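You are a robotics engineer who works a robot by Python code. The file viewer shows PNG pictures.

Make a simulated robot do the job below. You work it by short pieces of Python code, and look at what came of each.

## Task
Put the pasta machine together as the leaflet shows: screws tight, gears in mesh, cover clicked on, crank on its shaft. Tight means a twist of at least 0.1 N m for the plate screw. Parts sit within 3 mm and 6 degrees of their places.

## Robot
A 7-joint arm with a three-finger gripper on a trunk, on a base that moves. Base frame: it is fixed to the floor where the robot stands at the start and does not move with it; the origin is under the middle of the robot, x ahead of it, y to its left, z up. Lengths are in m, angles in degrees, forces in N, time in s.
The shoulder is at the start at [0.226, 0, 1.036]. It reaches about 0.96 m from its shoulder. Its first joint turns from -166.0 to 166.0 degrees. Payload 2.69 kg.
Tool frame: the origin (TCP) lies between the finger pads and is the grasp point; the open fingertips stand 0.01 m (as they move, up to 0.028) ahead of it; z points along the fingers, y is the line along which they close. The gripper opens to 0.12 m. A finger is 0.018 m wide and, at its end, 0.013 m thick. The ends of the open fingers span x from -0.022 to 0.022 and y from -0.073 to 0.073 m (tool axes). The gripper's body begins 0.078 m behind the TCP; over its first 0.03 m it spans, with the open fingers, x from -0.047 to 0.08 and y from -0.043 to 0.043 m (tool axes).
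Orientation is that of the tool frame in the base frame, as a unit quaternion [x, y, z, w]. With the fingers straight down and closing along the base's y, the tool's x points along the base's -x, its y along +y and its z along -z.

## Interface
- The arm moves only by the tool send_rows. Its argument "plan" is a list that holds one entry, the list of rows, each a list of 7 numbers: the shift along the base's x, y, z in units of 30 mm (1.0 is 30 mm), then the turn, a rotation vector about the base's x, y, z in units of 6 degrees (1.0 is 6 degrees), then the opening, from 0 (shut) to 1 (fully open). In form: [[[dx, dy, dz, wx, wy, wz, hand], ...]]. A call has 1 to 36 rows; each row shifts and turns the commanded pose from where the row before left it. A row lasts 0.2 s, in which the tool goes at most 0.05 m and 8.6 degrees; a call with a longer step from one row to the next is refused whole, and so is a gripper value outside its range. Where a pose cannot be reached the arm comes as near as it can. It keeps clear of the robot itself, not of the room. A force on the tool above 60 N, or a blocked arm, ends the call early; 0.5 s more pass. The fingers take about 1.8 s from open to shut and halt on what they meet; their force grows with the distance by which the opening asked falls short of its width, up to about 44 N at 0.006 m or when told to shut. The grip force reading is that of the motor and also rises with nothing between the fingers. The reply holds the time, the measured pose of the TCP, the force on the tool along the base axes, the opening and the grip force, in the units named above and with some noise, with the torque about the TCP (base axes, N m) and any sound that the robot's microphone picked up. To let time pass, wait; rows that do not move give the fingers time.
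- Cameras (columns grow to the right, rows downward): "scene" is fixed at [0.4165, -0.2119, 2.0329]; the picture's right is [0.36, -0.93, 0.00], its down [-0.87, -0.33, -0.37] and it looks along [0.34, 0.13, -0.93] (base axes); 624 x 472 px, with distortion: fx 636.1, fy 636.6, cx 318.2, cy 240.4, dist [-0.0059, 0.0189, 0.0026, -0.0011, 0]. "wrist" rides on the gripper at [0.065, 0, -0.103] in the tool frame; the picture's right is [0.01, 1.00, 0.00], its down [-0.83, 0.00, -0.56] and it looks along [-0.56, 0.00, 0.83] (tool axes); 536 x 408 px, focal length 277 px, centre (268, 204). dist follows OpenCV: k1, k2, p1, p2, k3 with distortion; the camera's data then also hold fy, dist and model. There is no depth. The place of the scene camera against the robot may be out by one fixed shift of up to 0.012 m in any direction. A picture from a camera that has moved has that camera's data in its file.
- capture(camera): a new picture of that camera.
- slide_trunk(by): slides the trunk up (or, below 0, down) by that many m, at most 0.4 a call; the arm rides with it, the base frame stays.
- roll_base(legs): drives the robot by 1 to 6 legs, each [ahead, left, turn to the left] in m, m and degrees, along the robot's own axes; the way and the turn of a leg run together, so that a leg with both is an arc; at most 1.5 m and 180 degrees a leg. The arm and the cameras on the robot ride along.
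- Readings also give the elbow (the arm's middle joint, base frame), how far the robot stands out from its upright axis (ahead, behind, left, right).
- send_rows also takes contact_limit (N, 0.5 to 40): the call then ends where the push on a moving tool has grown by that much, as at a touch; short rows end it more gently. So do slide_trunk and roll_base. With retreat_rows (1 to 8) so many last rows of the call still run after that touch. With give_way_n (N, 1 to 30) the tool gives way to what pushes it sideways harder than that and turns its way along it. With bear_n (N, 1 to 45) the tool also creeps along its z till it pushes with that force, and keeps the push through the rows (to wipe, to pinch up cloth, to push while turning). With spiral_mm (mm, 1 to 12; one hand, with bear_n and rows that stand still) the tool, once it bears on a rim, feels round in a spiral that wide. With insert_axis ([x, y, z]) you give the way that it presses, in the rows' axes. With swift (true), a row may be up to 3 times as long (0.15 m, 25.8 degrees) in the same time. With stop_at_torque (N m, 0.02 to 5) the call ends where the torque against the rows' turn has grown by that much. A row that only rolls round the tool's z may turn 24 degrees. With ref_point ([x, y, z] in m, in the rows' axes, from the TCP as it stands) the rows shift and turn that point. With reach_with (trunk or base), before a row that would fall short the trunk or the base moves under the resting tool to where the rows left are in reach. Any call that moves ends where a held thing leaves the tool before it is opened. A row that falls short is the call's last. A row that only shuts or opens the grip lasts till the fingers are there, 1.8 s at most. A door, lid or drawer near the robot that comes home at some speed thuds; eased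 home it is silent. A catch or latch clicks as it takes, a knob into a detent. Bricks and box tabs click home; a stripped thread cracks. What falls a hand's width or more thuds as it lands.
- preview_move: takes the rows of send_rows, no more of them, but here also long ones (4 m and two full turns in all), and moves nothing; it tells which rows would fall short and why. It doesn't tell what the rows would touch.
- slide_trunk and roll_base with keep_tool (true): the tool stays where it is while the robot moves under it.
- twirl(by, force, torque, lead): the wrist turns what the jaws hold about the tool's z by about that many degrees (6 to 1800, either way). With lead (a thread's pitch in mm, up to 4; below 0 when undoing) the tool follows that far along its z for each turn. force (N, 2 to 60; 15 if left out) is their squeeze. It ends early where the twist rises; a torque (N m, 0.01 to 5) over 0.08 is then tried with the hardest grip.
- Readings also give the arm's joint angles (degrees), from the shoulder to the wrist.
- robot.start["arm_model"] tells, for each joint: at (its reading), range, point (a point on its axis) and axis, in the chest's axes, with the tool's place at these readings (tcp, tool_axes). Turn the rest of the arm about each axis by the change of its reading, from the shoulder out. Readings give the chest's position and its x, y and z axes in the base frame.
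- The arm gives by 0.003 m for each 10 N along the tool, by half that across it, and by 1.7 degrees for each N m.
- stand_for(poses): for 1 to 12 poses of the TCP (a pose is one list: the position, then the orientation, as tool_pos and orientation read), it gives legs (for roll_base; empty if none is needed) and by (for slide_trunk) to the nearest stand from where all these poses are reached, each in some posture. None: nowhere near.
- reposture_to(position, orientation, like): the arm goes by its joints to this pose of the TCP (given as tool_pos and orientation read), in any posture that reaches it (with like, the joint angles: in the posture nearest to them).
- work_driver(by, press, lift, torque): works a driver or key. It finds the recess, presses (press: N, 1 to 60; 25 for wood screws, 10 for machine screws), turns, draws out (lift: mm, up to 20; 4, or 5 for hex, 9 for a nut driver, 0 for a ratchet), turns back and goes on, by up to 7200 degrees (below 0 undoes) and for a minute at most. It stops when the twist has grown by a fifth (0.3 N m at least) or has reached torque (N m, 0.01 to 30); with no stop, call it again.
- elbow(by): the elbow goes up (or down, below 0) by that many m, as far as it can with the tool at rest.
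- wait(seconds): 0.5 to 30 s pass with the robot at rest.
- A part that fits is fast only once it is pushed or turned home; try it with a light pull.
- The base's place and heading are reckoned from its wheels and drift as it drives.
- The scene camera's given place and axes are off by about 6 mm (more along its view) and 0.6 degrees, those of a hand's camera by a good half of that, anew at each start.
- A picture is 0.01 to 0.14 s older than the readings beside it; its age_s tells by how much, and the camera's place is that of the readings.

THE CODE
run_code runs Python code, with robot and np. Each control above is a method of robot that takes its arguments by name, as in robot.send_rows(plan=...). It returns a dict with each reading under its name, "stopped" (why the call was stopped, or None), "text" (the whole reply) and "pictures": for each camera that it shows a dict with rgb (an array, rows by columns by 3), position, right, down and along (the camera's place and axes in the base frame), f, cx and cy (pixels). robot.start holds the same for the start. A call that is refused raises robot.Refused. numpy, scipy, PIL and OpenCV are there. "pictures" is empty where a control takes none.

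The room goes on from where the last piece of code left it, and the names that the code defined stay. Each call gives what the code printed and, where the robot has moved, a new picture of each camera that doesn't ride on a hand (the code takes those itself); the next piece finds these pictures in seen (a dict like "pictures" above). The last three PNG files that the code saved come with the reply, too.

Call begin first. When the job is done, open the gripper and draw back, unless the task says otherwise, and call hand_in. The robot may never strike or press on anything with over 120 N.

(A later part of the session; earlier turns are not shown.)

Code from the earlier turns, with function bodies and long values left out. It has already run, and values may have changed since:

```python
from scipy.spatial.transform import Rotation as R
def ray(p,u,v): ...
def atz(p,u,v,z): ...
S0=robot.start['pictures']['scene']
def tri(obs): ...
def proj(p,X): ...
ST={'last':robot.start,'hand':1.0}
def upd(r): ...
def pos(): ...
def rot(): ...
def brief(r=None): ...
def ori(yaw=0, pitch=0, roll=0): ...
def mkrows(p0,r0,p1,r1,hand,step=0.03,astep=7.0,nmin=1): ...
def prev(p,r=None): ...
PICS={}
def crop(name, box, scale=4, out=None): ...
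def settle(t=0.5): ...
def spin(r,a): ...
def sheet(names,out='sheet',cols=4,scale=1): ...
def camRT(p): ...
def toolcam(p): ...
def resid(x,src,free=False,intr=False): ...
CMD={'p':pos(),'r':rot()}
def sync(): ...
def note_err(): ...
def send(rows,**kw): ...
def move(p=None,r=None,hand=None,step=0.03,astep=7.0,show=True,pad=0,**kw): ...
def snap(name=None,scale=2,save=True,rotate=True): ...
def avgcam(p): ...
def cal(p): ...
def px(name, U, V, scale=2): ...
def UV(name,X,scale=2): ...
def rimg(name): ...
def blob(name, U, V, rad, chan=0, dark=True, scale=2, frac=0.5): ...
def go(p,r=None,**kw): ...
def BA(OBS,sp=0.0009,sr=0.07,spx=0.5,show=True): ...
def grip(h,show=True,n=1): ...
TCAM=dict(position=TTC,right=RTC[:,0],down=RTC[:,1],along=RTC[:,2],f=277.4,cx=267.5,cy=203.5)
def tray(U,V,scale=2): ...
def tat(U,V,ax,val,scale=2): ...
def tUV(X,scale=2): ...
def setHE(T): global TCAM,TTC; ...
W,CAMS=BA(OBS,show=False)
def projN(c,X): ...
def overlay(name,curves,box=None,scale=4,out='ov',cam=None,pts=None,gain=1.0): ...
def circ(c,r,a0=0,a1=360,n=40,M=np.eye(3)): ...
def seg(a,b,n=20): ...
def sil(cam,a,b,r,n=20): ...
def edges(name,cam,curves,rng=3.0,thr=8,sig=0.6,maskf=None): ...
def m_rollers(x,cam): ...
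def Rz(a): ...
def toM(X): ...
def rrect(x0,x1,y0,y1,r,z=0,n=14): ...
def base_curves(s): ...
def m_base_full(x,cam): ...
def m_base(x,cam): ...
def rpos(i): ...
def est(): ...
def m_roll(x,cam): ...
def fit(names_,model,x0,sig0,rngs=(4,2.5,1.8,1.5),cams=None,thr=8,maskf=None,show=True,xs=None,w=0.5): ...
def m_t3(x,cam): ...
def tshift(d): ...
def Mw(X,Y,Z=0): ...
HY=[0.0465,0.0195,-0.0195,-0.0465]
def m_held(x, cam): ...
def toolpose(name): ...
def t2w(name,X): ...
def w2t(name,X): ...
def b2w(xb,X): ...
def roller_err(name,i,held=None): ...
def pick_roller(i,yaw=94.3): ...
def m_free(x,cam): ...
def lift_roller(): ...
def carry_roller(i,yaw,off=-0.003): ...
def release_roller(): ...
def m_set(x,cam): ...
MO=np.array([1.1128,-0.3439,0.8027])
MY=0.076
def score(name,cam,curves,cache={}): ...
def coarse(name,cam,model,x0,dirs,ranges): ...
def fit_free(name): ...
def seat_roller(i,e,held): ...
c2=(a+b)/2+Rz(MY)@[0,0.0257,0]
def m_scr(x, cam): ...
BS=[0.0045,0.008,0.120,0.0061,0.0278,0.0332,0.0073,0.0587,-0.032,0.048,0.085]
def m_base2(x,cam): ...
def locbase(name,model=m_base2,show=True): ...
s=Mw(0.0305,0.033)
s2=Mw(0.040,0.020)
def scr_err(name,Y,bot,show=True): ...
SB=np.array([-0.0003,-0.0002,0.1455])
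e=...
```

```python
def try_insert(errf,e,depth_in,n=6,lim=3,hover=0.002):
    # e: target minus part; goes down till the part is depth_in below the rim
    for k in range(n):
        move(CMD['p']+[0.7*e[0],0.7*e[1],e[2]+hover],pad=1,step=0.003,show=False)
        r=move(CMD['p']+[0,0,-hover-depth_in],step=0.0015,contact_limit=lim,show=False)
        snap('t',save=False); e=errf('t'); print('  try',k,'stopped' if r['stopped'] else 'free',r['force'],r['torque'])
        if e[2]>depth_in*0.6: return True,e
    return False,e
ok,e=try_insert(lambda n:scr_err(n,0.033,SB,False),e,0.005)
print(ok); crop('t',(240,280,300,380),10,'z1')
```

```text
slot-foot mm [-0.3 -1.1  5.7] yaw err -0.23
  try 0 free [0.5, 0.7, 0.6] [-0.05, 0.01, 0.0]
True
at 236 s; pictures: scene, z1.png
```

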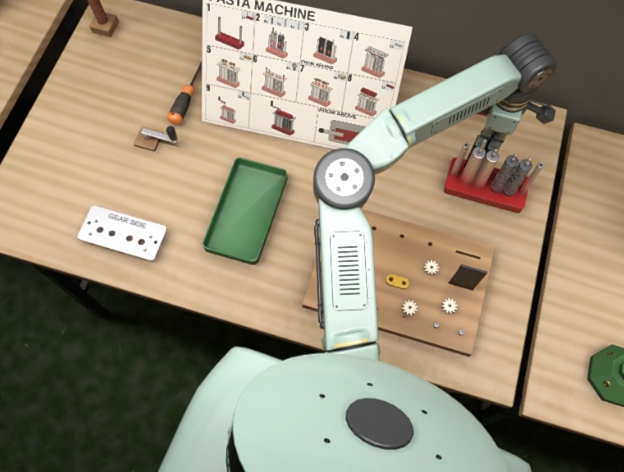

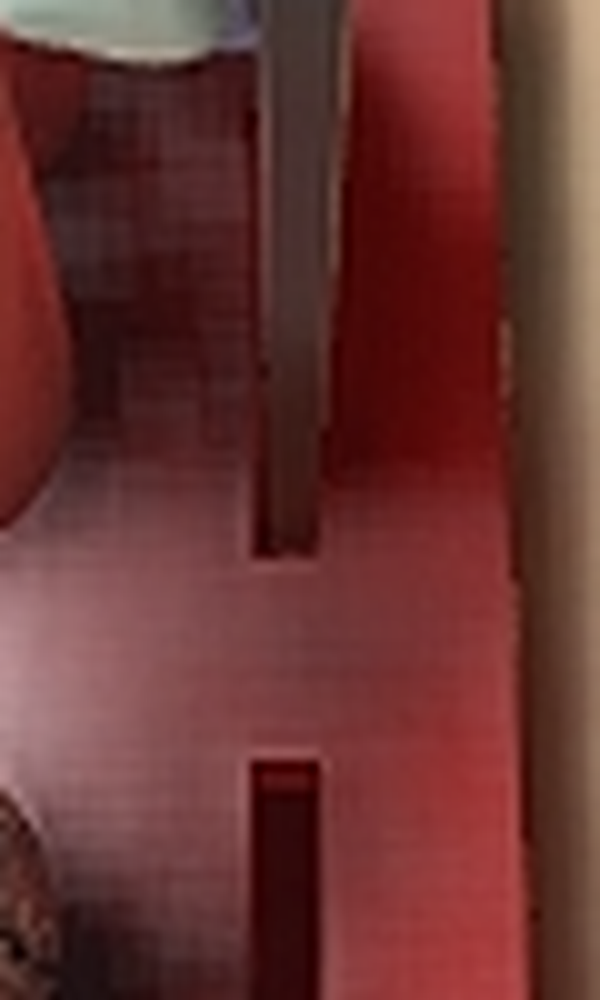

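```python
brief()
r=move(CMD['p']+[0,-0.0005,-0.014],step=0.0015,contact_limit=4)
snap('s7'); e=scr_err('s7',0.033,SB)
```

```text
t236 p [ 1.1406 -0.3071  0.9415] z [ 0.004  0.002 -1.   ] yaw 94.1 F [0.5, 0.7, 0.6] T [-0.05, 0.01, 0.0] w 0.004 ff 41.5 J [-32.6, 104.9, 87.7, 72.6, 76.5, 96.5, 44.4] | None ["joints allow a turn about the tool's z of: [120.0, -220.0]"]
t238 p [ 1.141  -0.3095  0.9315] z [ 0.004  0.002 -1.   ] yaw 94.1 F [-0.1, 0.9, 0.3] T [0.03, -0.06, 0.0] w 0.004 ff 41.5 J [-32.7, 104.2, 88.3, 73.4, 77.1, 95.6, 44.0] | stopped in row 10: the force on the tool changed by as much as was asked; the commanded pose now lies on the row's line, as far along as the tool got ["joints allow a turn about the tool's z of: [130.0, -220.0]", "stopped in row 10: the force on the tool changed by as much as was asked; the commanded pose now lies on the row's line, as far along as the tool got"]
fit n 132 med 0.39 inl 0.61 x*1e3 [1112.  -343.9  802.2   76.1    0.     0.4] sd [0.1 0.2 0.3 2.8 1.6 1.3]
slot-foot mm [-0.4 -0.1 16.9] yaw err -0.30
at 238 s; pictures: scene, s7.png
```

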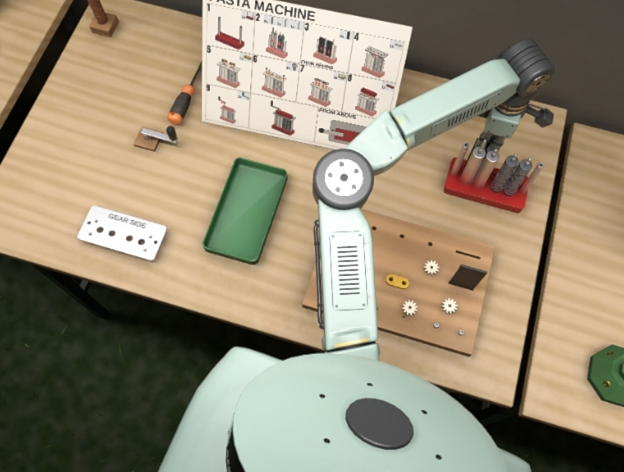

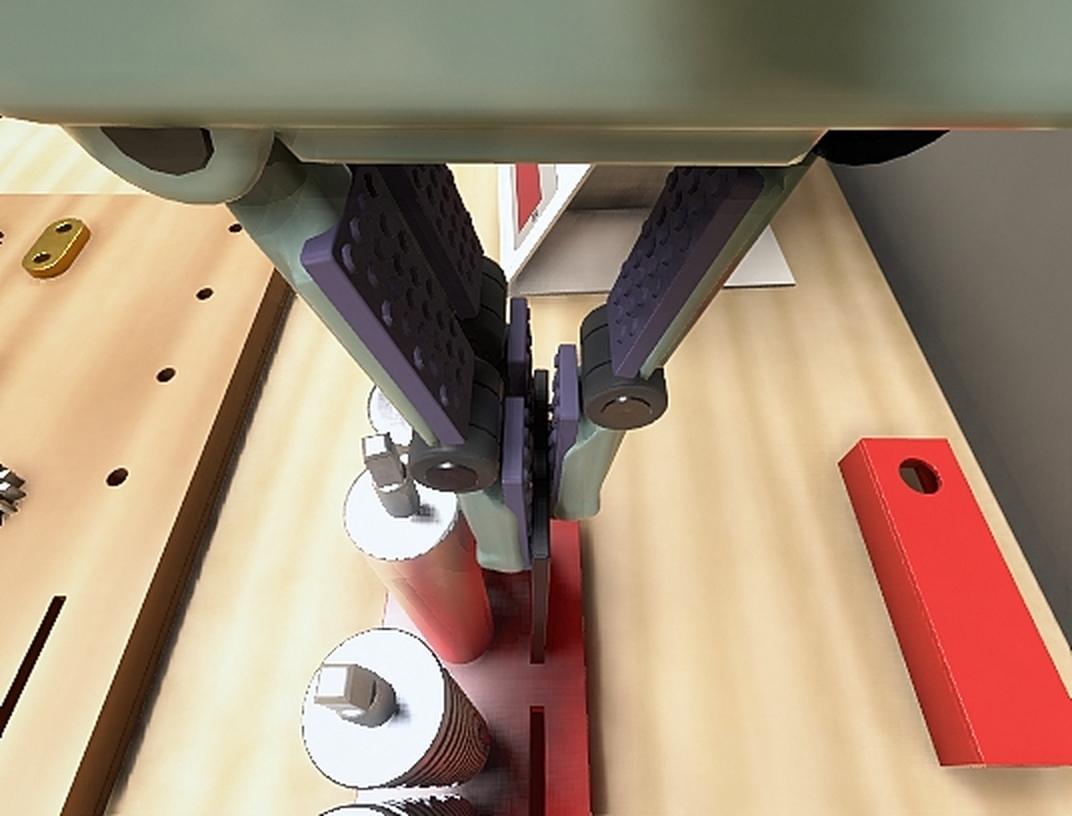

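```python
grip(0.065,n=4)
move(CMD['p']+[0,0,0.025],step=0.005,pad=1); 
move(CMD['p']+[0,0,0.06],step=0.015,hand=0.25,pad=2); snap('s8')
go([0.95,-0.355,1.02],show=False)
go([c2[0],c2[1],0.97],show=False)
go([c2[0],c2[1],0.93],ori(94.3),step=0.01,pad=2); snap('s3')
overlay('s3',m_scr([0,0,0.01,0,0,0.12,0,0.004],None),(220,170,320,350),7,'ov1',cam=TCAM);
```

```text
t239 p [ 1.1411 -0.3095  0.9315] z [ 0.004  0.002 -1.   ] yaw 94.1 F [1.2, -0.1, -1.2] T [-0.01, 0.03, -0.02] w 0.0079 ff 0.0 J [-32.7, 104.2, 88.3, 73.4, 77.1, 95.6, 44.0] | None ['mean force: [0.17, 0.05, 0.05]', "joints allow a turn about the tool's z of: [130.0, -220.0]"]
t241 p [ 1.1411 -0.3091  0.9554] z [ 0.004  0.002 -1.   ] yaw 94.1 F [-0.4, -0.2, 0.3] T [0.03, -0.01, 0.02] w 0.0079 ff 0.0 J [-32.1, 105.9, 87.2, 71.6, 75.9, 97.5, 44.7] | None ["joints allow a turn about the tool's z of: [120.0, -220.0]"]
t243 p [ 1.141  -0.3091  1.016 ] z [ 0.004  0.002 -1.   ] yaw 94.1 F [-0.6, 0.3, -0.1] T [0.01, 0.02, -0.02] w 0.0298 ff 0.0 J [-30.0, 110.3, 84.8, 65.6, 73.5, 102.7, 47.2] | None ['mean force: [-0.05, -0.34, 0.02]', "joints allow a turn about the tool's z of: [120.0, -220.0]"]
t247 p [ 0.8772 -0.3555  0.9306] z [-0.006 -0.    -1.   ] yaw 94.6 F [-0.5, -0.3, -0.3] T [-0.05, -0.02, -0.04] w 0.0298 ff 0.2 J [-51.8, 108.1, 75.7, 127.9, 66.8, 89.7, 6.6] | None ['mean force: [0.02, -0.2, -0.42]', "joints allow a turn about the tool's z of: [170.0, -180.0]"]
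at 247 s; pictures: scene, s8.png, s3.png, ov1.png
```

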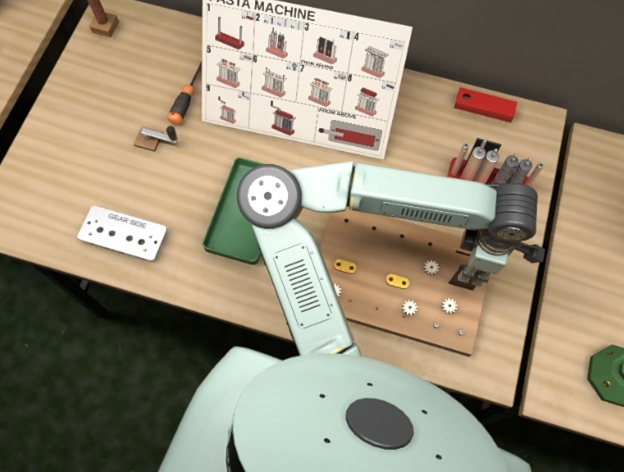

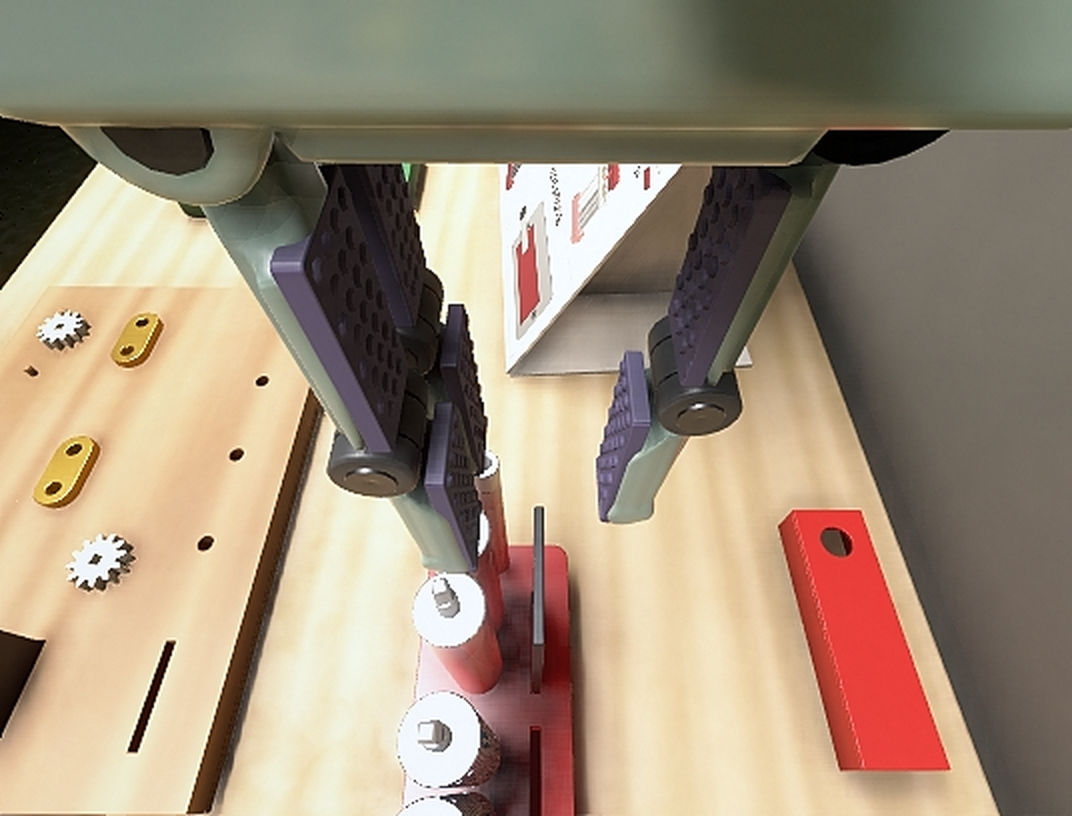

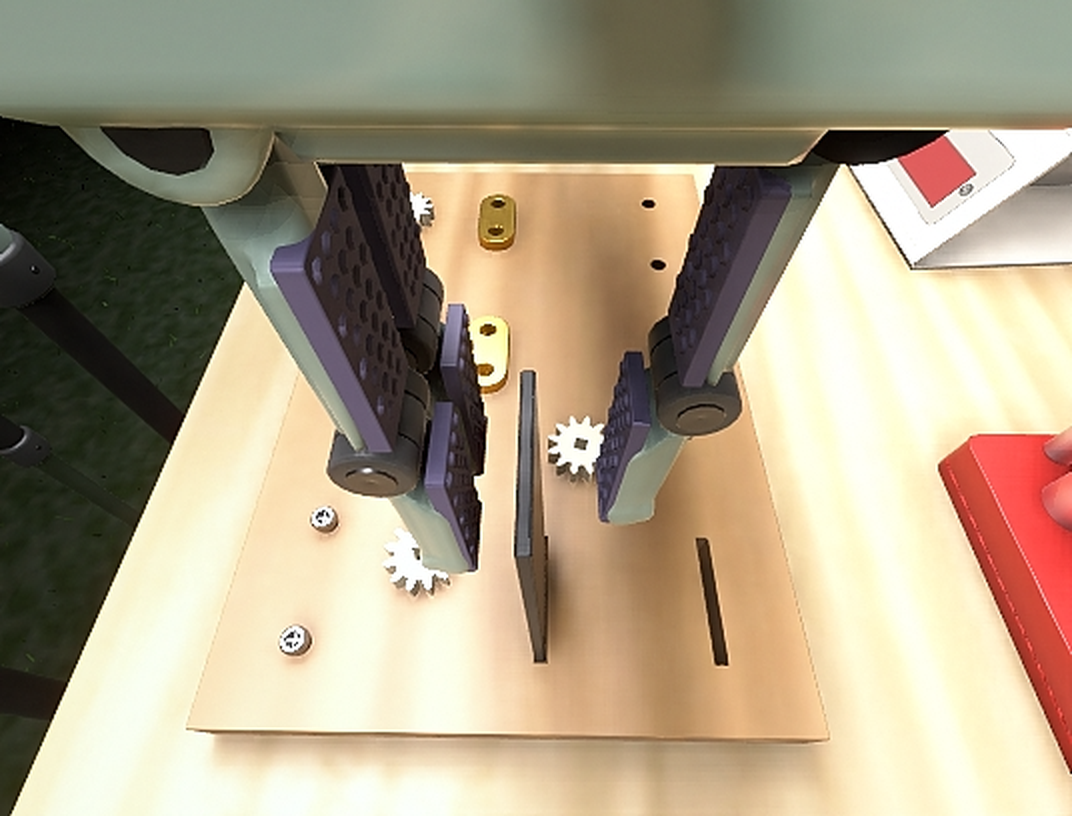

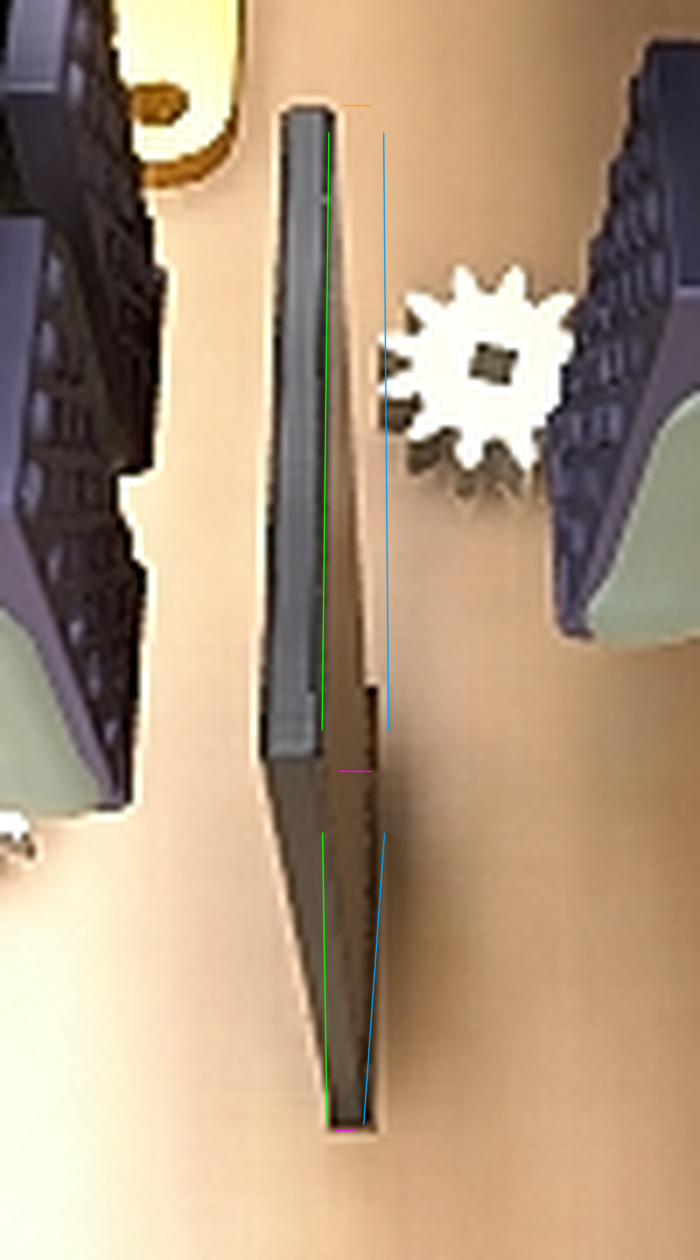

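```python
grip(0.1,n=2,show=False); grip(0.05,n=2,show=False); grip(0.0,n=4)
move(CMD['p']+[0,0,0.02],step=0.004,pad=2,show=False)
move(CMD['p']+[0,0,0.04],step=0.01,pad=2,show=False)
go([0.95,-0.355,1.05],pad=2,show=False); snap('s4',save=False)
xs,p2=fit('s4',m_scr,[-0.001,0,0.0105,-0.001,0,0.136,0,0.004],[.001,.001,.001,.001,.001,.0005,.005,.0003],cams=[TCAM],rngs=(2,1.5))
overlay('s4',m_scr(xs,None),(240,170,300,350),7,'ov1',cam=TCAM,pts=p2[0]);
SB=np.array([xs[3],xs[4],xs[2]+xs[5]])
s=Mw(0.0305,-0.033); s2=Mw(0.040,-0.036)
go([0.98,-0.37,1.115],show=False)
if go([s2[0],s2[1],1.115]):
    go([s2[0],s2[1],1.0],step=0.02,show=False); go([s[0]+0.001,s[1],0.962],step=0.01,pad=2); snap('s5')
    xb,pts=locbase('s5'); e=scr_err('s5',-0.033,SB)
    overlay('s5',m_base2(xb,None),(150,150,340,408),5,'ov2',pts=pts[0])
```

```text
t250 p [ 0.8773 -0.3555  0.9301] z [-0.006 -0.    -1.   ] yaw 94.6 F [0.3, 0.3, -0.9] T [-0.03, 0.0, -0.03] w 0.0042 ff 41.5 J [-51.8, 108.1, 75.8, 127.9, 66.8, 89.7, 6.6] | None ['mean force: [0.17, -0.16, 0.01]', "joints allow a turn about the tool's z of: [170.0, -180.0]"]
fit n 87 med 0.24 inl 0.72 x*1e3 [ -1.1   0.2  10.7  -0.8  -0.  136.   -1.    4. ] sd [0.4 0.1 0.9 0.4 0.3 0.5 4.1 0.2]
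t258 p [ 1.1539 -0.3767  1.1133] z [-0.004  0.001 -1.   ] yaw 94.8 F [0.2, 0.5, -0.4] T [0.0, 0.01, 0.0] w 0.0042 ff 41.5 J [-10.1, 116.9, 86.3, 37.6, 75.4, 113.4, 53.5] | None ["joints allow a turn about the tool's z of: [120.0, -220.0]"]
t261 p [ 1.1453 -0.3739  0.961 ] z [-0.006 -0.    -1.   ] yaw 94.8 F [-0.2, 0.3, -0.1] T [-0.02, 0.04, 0.0] w 0.0042 ff 42.3 J [-23.2, 105.7, 87.1, 65.9, 76.5, 99.1, 40.8] | None ['mean force: [-0.28, -0.46, -0.52]', "joints allow a turn about the tool's z of: [130.0, -220.0]"]
fit n 168 med 0.37 inl 0.72 x*1e3 [1112.7 -343.   803.3   77.1   -0.2    1. ] sd [0.2 0.2 0.3 2.2 1.3 1.4]
fit n 168 med 0.37 inl 0.72 x*1e3 [1112.7 -343.   803.3   77.1   -0.2    1. ] sd [0.2 0.2 0.3 2.2 1.3 1.4]
slot-foot mm [  0.9  -0.6 -10.9] yaw err 0.28
at 261 s; pictures: scene, ov1.png, s5.png, ov2.png
```

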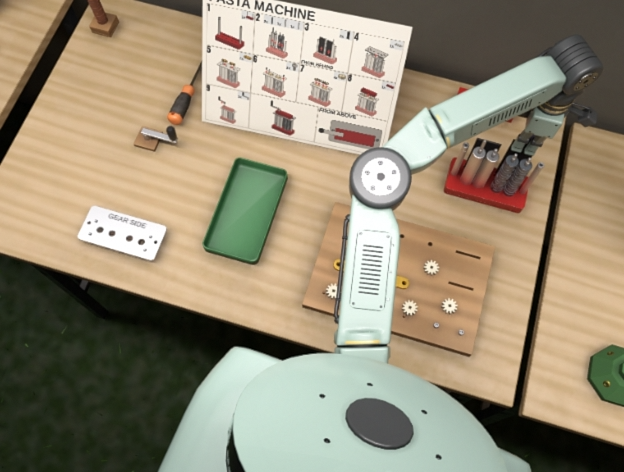

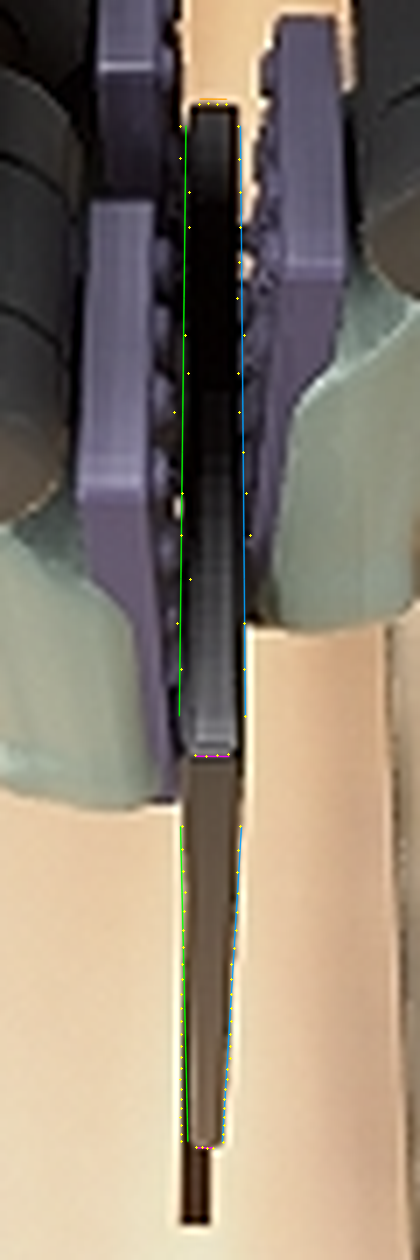

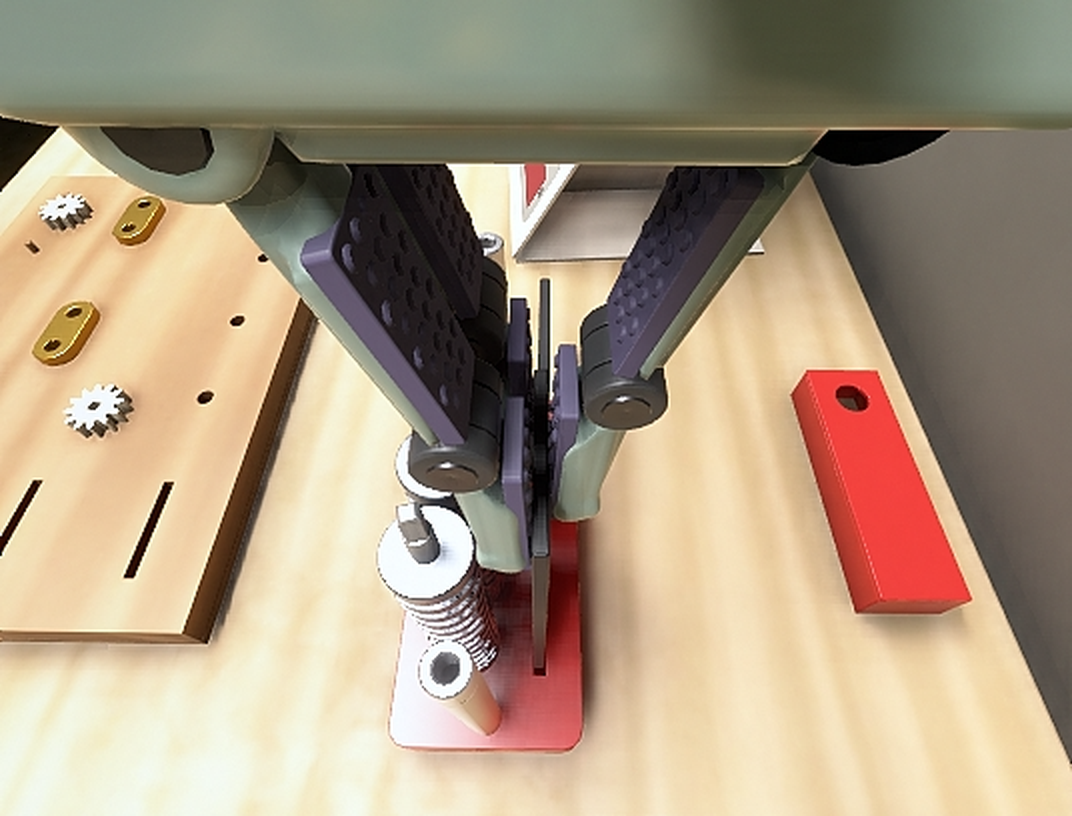

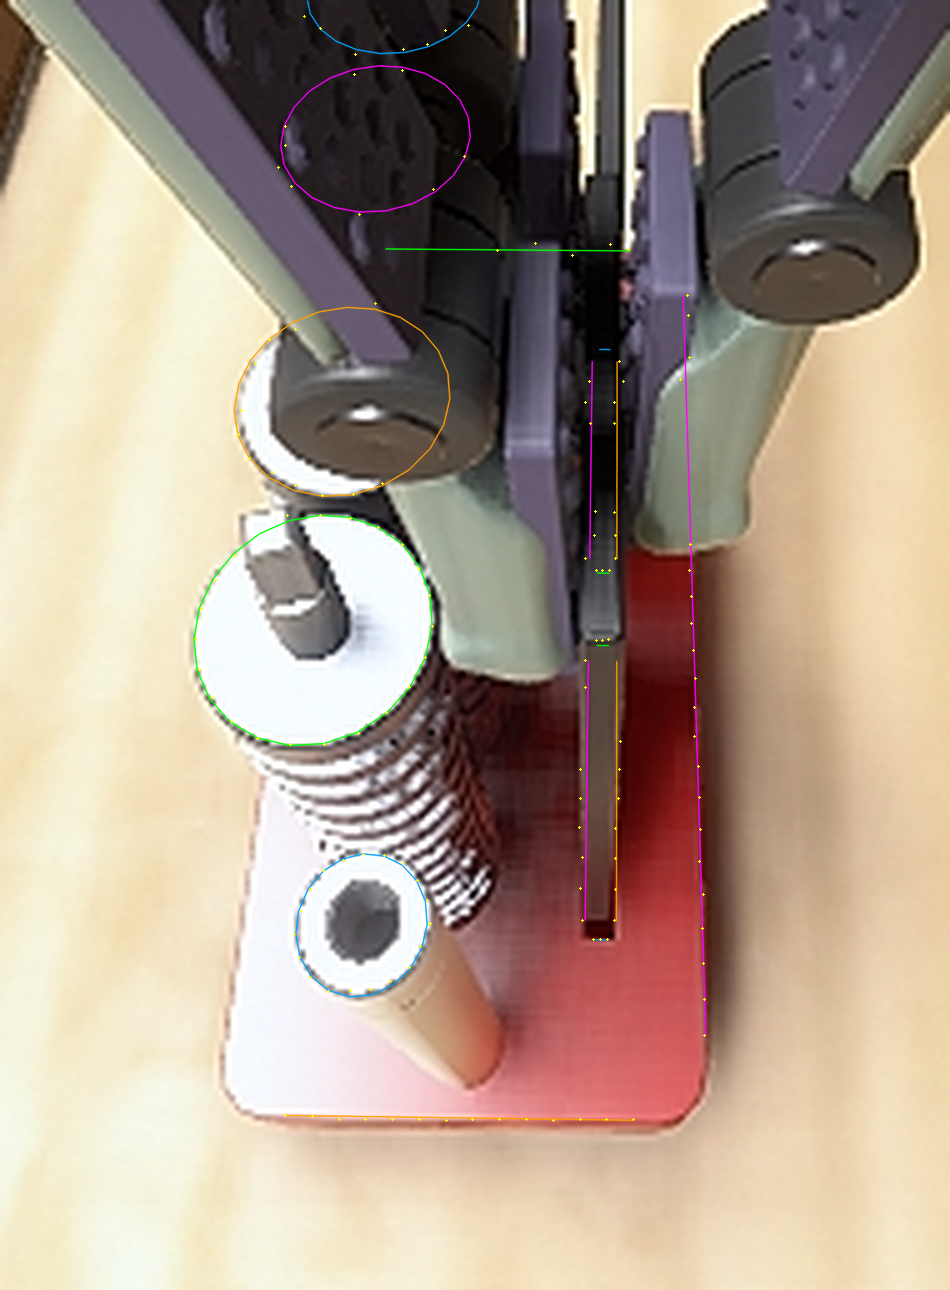

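```python
move(CMD['p']+[0.85*e[0],0.85*e[1],min(0,e[2]+0.004)],pad=2,step=0.003,show=False); snap('s6',save=False)
e=scr_err('s6',-0.033,SB)
ok,e=try_insert(lambda n:scr_err(n,-0.033,SB,False),e,0.005)
print(ok); crop('t',(240,280,300,380),10,'z1')
if ok:
    r=move(CMD['p']+[0.5*e[0],0.5*e[1],-0.015],step=0.0015,contact_limit=4)
    snap('s7'); e=scr_err('s7',-0.033,SB)
```

```text
fit n 158 med 0.38 inl 0.70 x*1e3 [1112.7 -344.3  802.6   77.5   -0.5    0.5] sd [0.2 0.2 0.4 2.4 1.4 1.5]
slot-foot mm [-0.   0.3 -4.2] yaw err 0.27
slot-foot mm [ 0.1 -0.8  4.9] yaw err 0.52
  try 0 free [-0.1, -1.9, -0.8] [-0.13, 0.04, -0.01]
True
t266 p [ 1.1474 -0.3753  0.9324] z [-0.004 -0.002 -1.   ] yaw 94.6 F [0.2, 0.7, -0.2] T [0.01, 0.01, 0.0] w 0.0042 ff 41.6 J [-23.9, 103.6, 88.4, 67.9, 77.8, 96.7, 40.1] | stopped in row 11: the force on the tool changed by as much as was asked; the commanded pose now lies on the row's line, as far along as the tool got ["joints allow a turn about the tool's z of: [130.0, -220.0]", "stopped in row 11: the force on the tool changed by as much as was asked; the commanded pose now lies on the row's line, as far along as the tool got"]
fit n 162 med 0.38 inl 0.69 x*1e3 [1113.3 -344.4  802.7   76.8   -1.2   -0. ] sd [0.2 0.2 0.3 1.9 1.3 1.4]
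slot-foot mm [-0.1 -0.6 17.7] yaw err 0.21
at 266 s; pictures: scene, z1.png, s7.png
```

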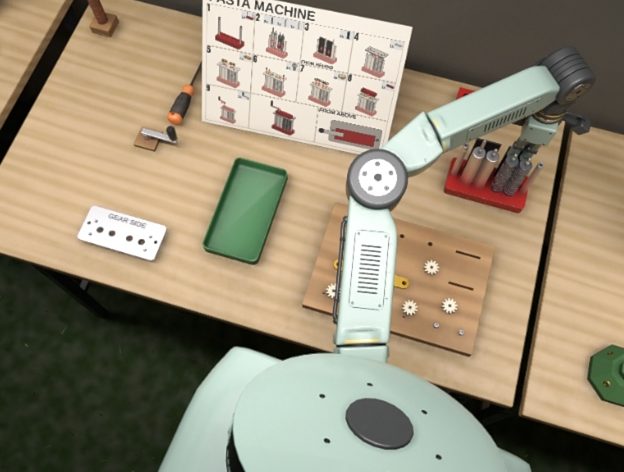

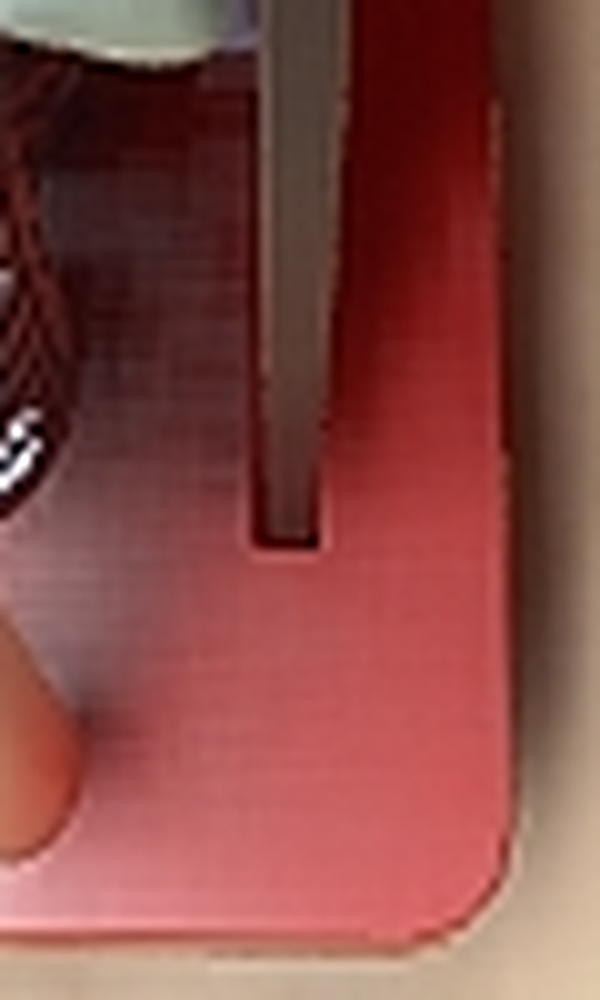

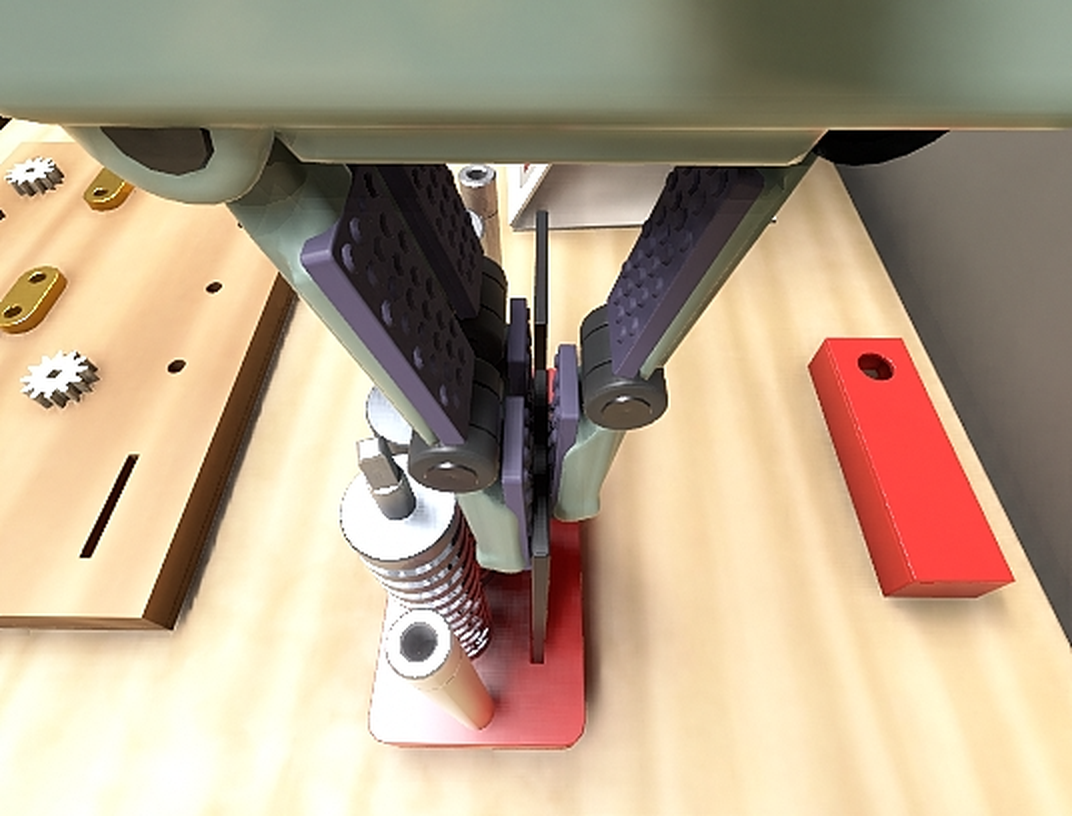

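```python
grip(0.065,n=4,show=False)
move(CMD['p']+[0,0,0.025],step=0.005,pad=1,show=False); 
move(CMD['p']+[0,0,0.06],step=0.015,hand=0.6,pad=2); snap('s8')
for n,(u,v) in dict(plate=(122,233),crank=(150,137),driver=(180,105),tray=(245,210),tableFL=(0,254)).items(): print(n,atz(S0,u,v,0.78))
print(atz(S0,345,267,0.808),(W['l1a']+W['l1b'])/2)
go([0.9,-0.2,1.02],ori(94.3))
print(prev([0.75,0.36,0.95],ori(94.3)))
print(robot.stand_for(poses=[[0.75,0.36,0.81,*ori(94.3).as_quat()]])['text'])
```

```text
t271 p [ 1.1466 -0.3734  1.0171] z [-0.004 -0.002 -1.   ] yaw 94.6 F [-0.1, -0.2, -0.6] T [0.0, -0.02, 0.01] w 0.072 ff 0.0 J [-20.9, 109.8, 85.4, 59.6, 74.6, 103.9, 43.5] | None ['mean force: [0.04, 0.17, 0.33]', "joints allow a turn about the tool's z of: [130.0, -220.0]"]
plate [0.7447 0.3608 0.78  ]
crank [0.9768 0.4107 0.78  ]
driver [1.0781 0.3842 0.78  ]
tray [0.8872 0.1378 0.78  ]
tableFL [0.6112 0.5775 0.78  ]
[ 0.8329 -0.1107  0.808 ] [ 0.8306 -0.1231  0.8079]
t273 p [ 0.902  -0.1999  1.0168] z [ 0.003 -0.003 -1.   ] yaw 94.2 F [-1.1, -0.6, -0.7] T [-0.01, 0.03, 0.03] w 0.072 ff 0.1 J [-72.5, 106.6, 63.7, 118.8, 62.2, 103.3, 31.8] | None ["joints allow a turn about the tool's z of: [140.0, -50.0]"]
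every row is in reach
legs: [[0.0, 0.075, 0.0]]
by: 0.0
at 273 s; pictures: scene, s8.png
```

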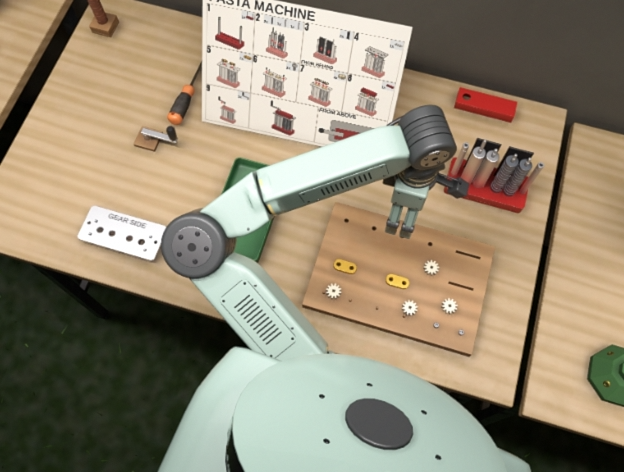

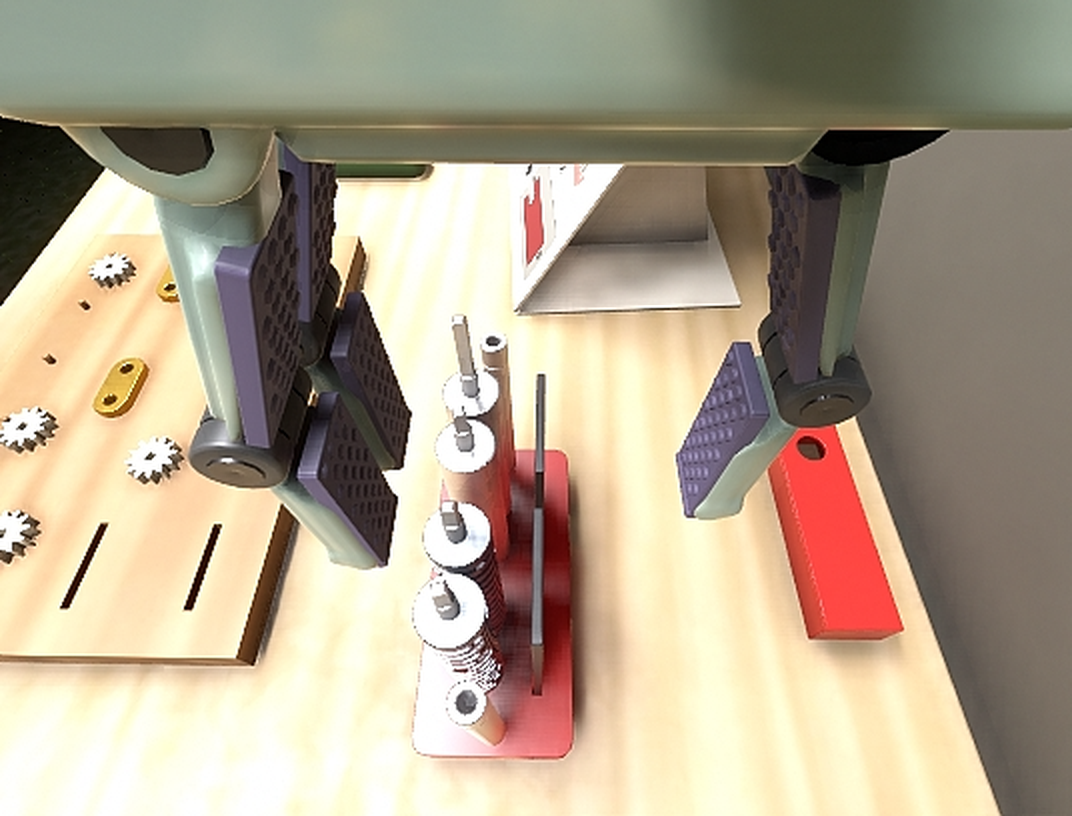

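```python
go([0.85,0.1,0.98],ori(94.3),hand=1.0)
print(ST['last']['elbow'])
go([0.76,0.30,0.93],pad=2); snap('t1'); print(ST['last']['elbow'])
go([0.74,0.36,0.88],pad=2); snap('t2'); print(ST['last']['elbow'])
print(prev([0.74,0.36,0.795]))
```

```text
t276 p [0.8534 0.1032 0.9803] z [ 0.001 -0.001 -1.   ] yaw 94.1 F [0.4, 0.1, 0.1] T [0.03, 0.0, -0.02] w 0.1201 ff 0.0 J [-102.4, 105.4, 75.3, 101.9, 71.6, 100.6, 82.2] | None ["joints allow a turn about the tool's z of: [90.0, -50.0]"]
[0.5012, 0.0927, 1.1347]
t278 p [0.7613 0.3001 0.9289] z [ 0.003  0.    -1.   ] yaw 94.1 F [-0.2, -0.1, -0.3] T [-0.01, -0.01, -0.01] w 0.1201 ff 0.1 J [-106.9, 99.5, 82.0, 75.8, 82.5, 99.9, 115.2] | None ['mean force: [-0.23, 1.11, -0.06]', "joints allow a turn about the tool's z of: [50.0, -270.0]"]
[0.4697, 0.0958, 1.0973]
t279 p [0.7426 0.3638 0.8787] z [ 0. -0. -1.] yaw 94.1 F [-0.4, 0.7, 0.8] T [-0.02, 0.01, 0.03] w 0.1201 ff 0.1 J [-103.0, 95.8, 86.0, 61.7, 86.7, 96.2, 126.5] | None ['mean force: [-0.45, 0.56, -0.44]', "joints allow a turn about the tool's z of: [40.0, -300.0]"]
[0.4948, 0.1074, 1.0704]
every row is in reach
at 279 s; pictures: scene, t1.png, t2.png
```

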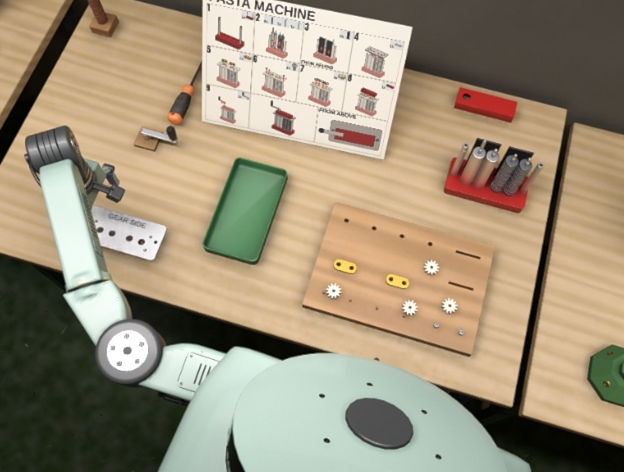

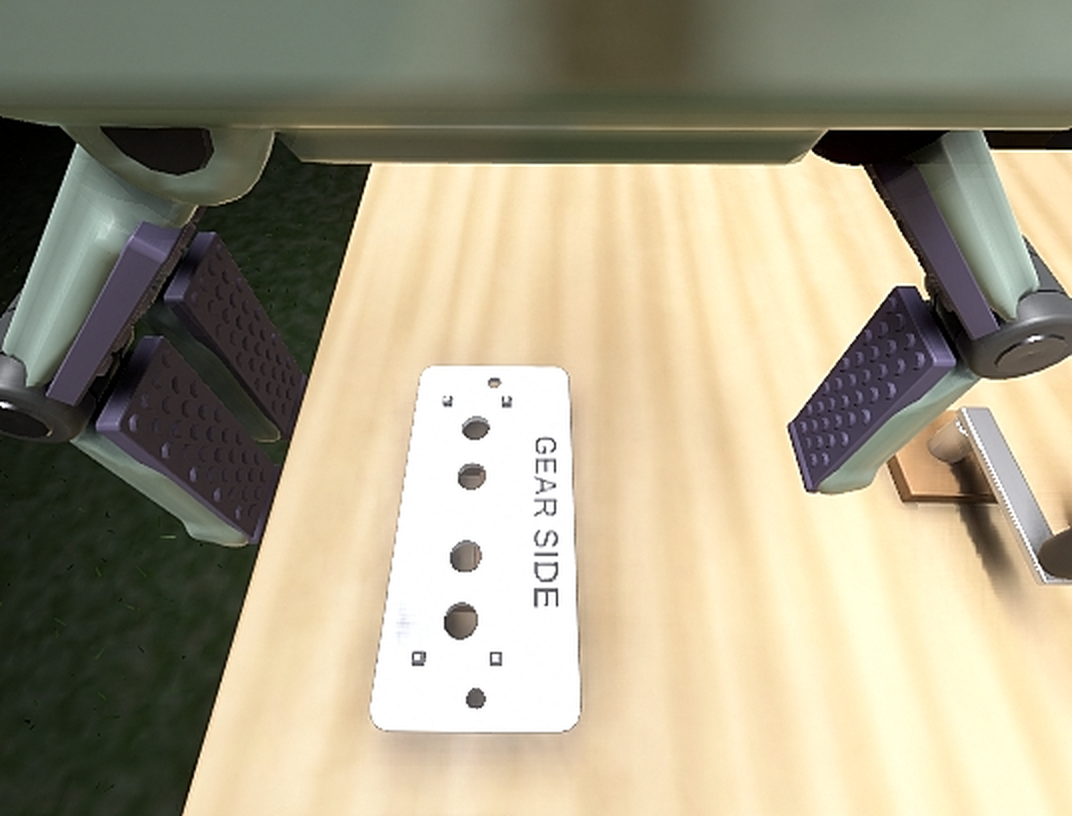

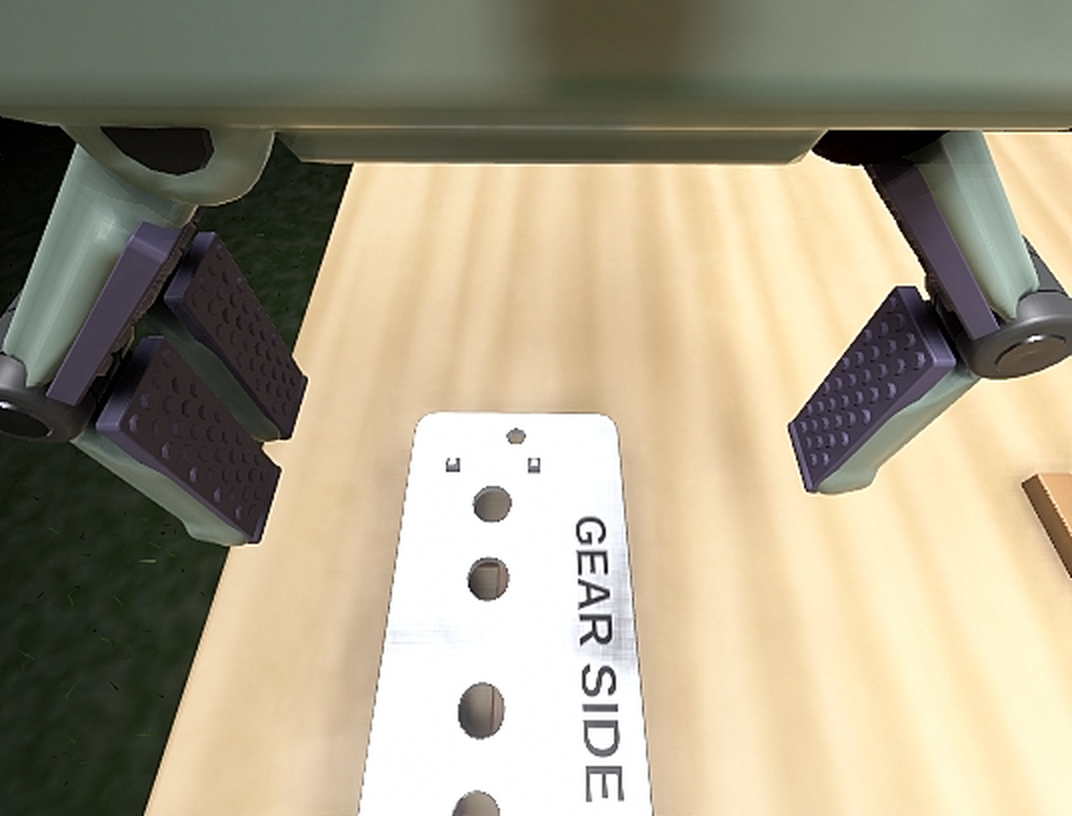

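```python
go([0.75,0.22,0.86],ori(94.3,30),pad=2); snap('t3')
go([0.72,0.27,0.88],ori(70,10),pad=2); snap('t4')
```

```text
t280 p [0.7488 0.2225 0.8595] z [-0.034  0.505 -0.862] yaw 94.1 F [0.0, 0.7, 0.6] T [-0.01, 0.01, 0.0] w 0.1201 ff 0.0 J [-119.2, 100.8, 91.6, 120.5, 111.9, 86.5, 81.9] | None ['mean force: [0.02, -0.55, -0.23]', "joints allow a turn about the tool's z of: [80.0, -270.0]"]
t283 p [0.7201 0.271  0.8813] z [ 0.065  0.165 -0.984] yaw 69.9 F [0.7, -0.3, 0.8] T [0.0, 0.0, -0.01] w 0.1201 ff 0.0 J [-119.5, 86.4, 74.3, 99.3, 98.8, 99.0, 132.1] | None ['mean force: [-0.12, -0.03, -0.28]', "joints allow a turn about the tool's z of: [30.0, -310.0]"]
at 283 s; pictures: scene, t3.png, t4.png
```

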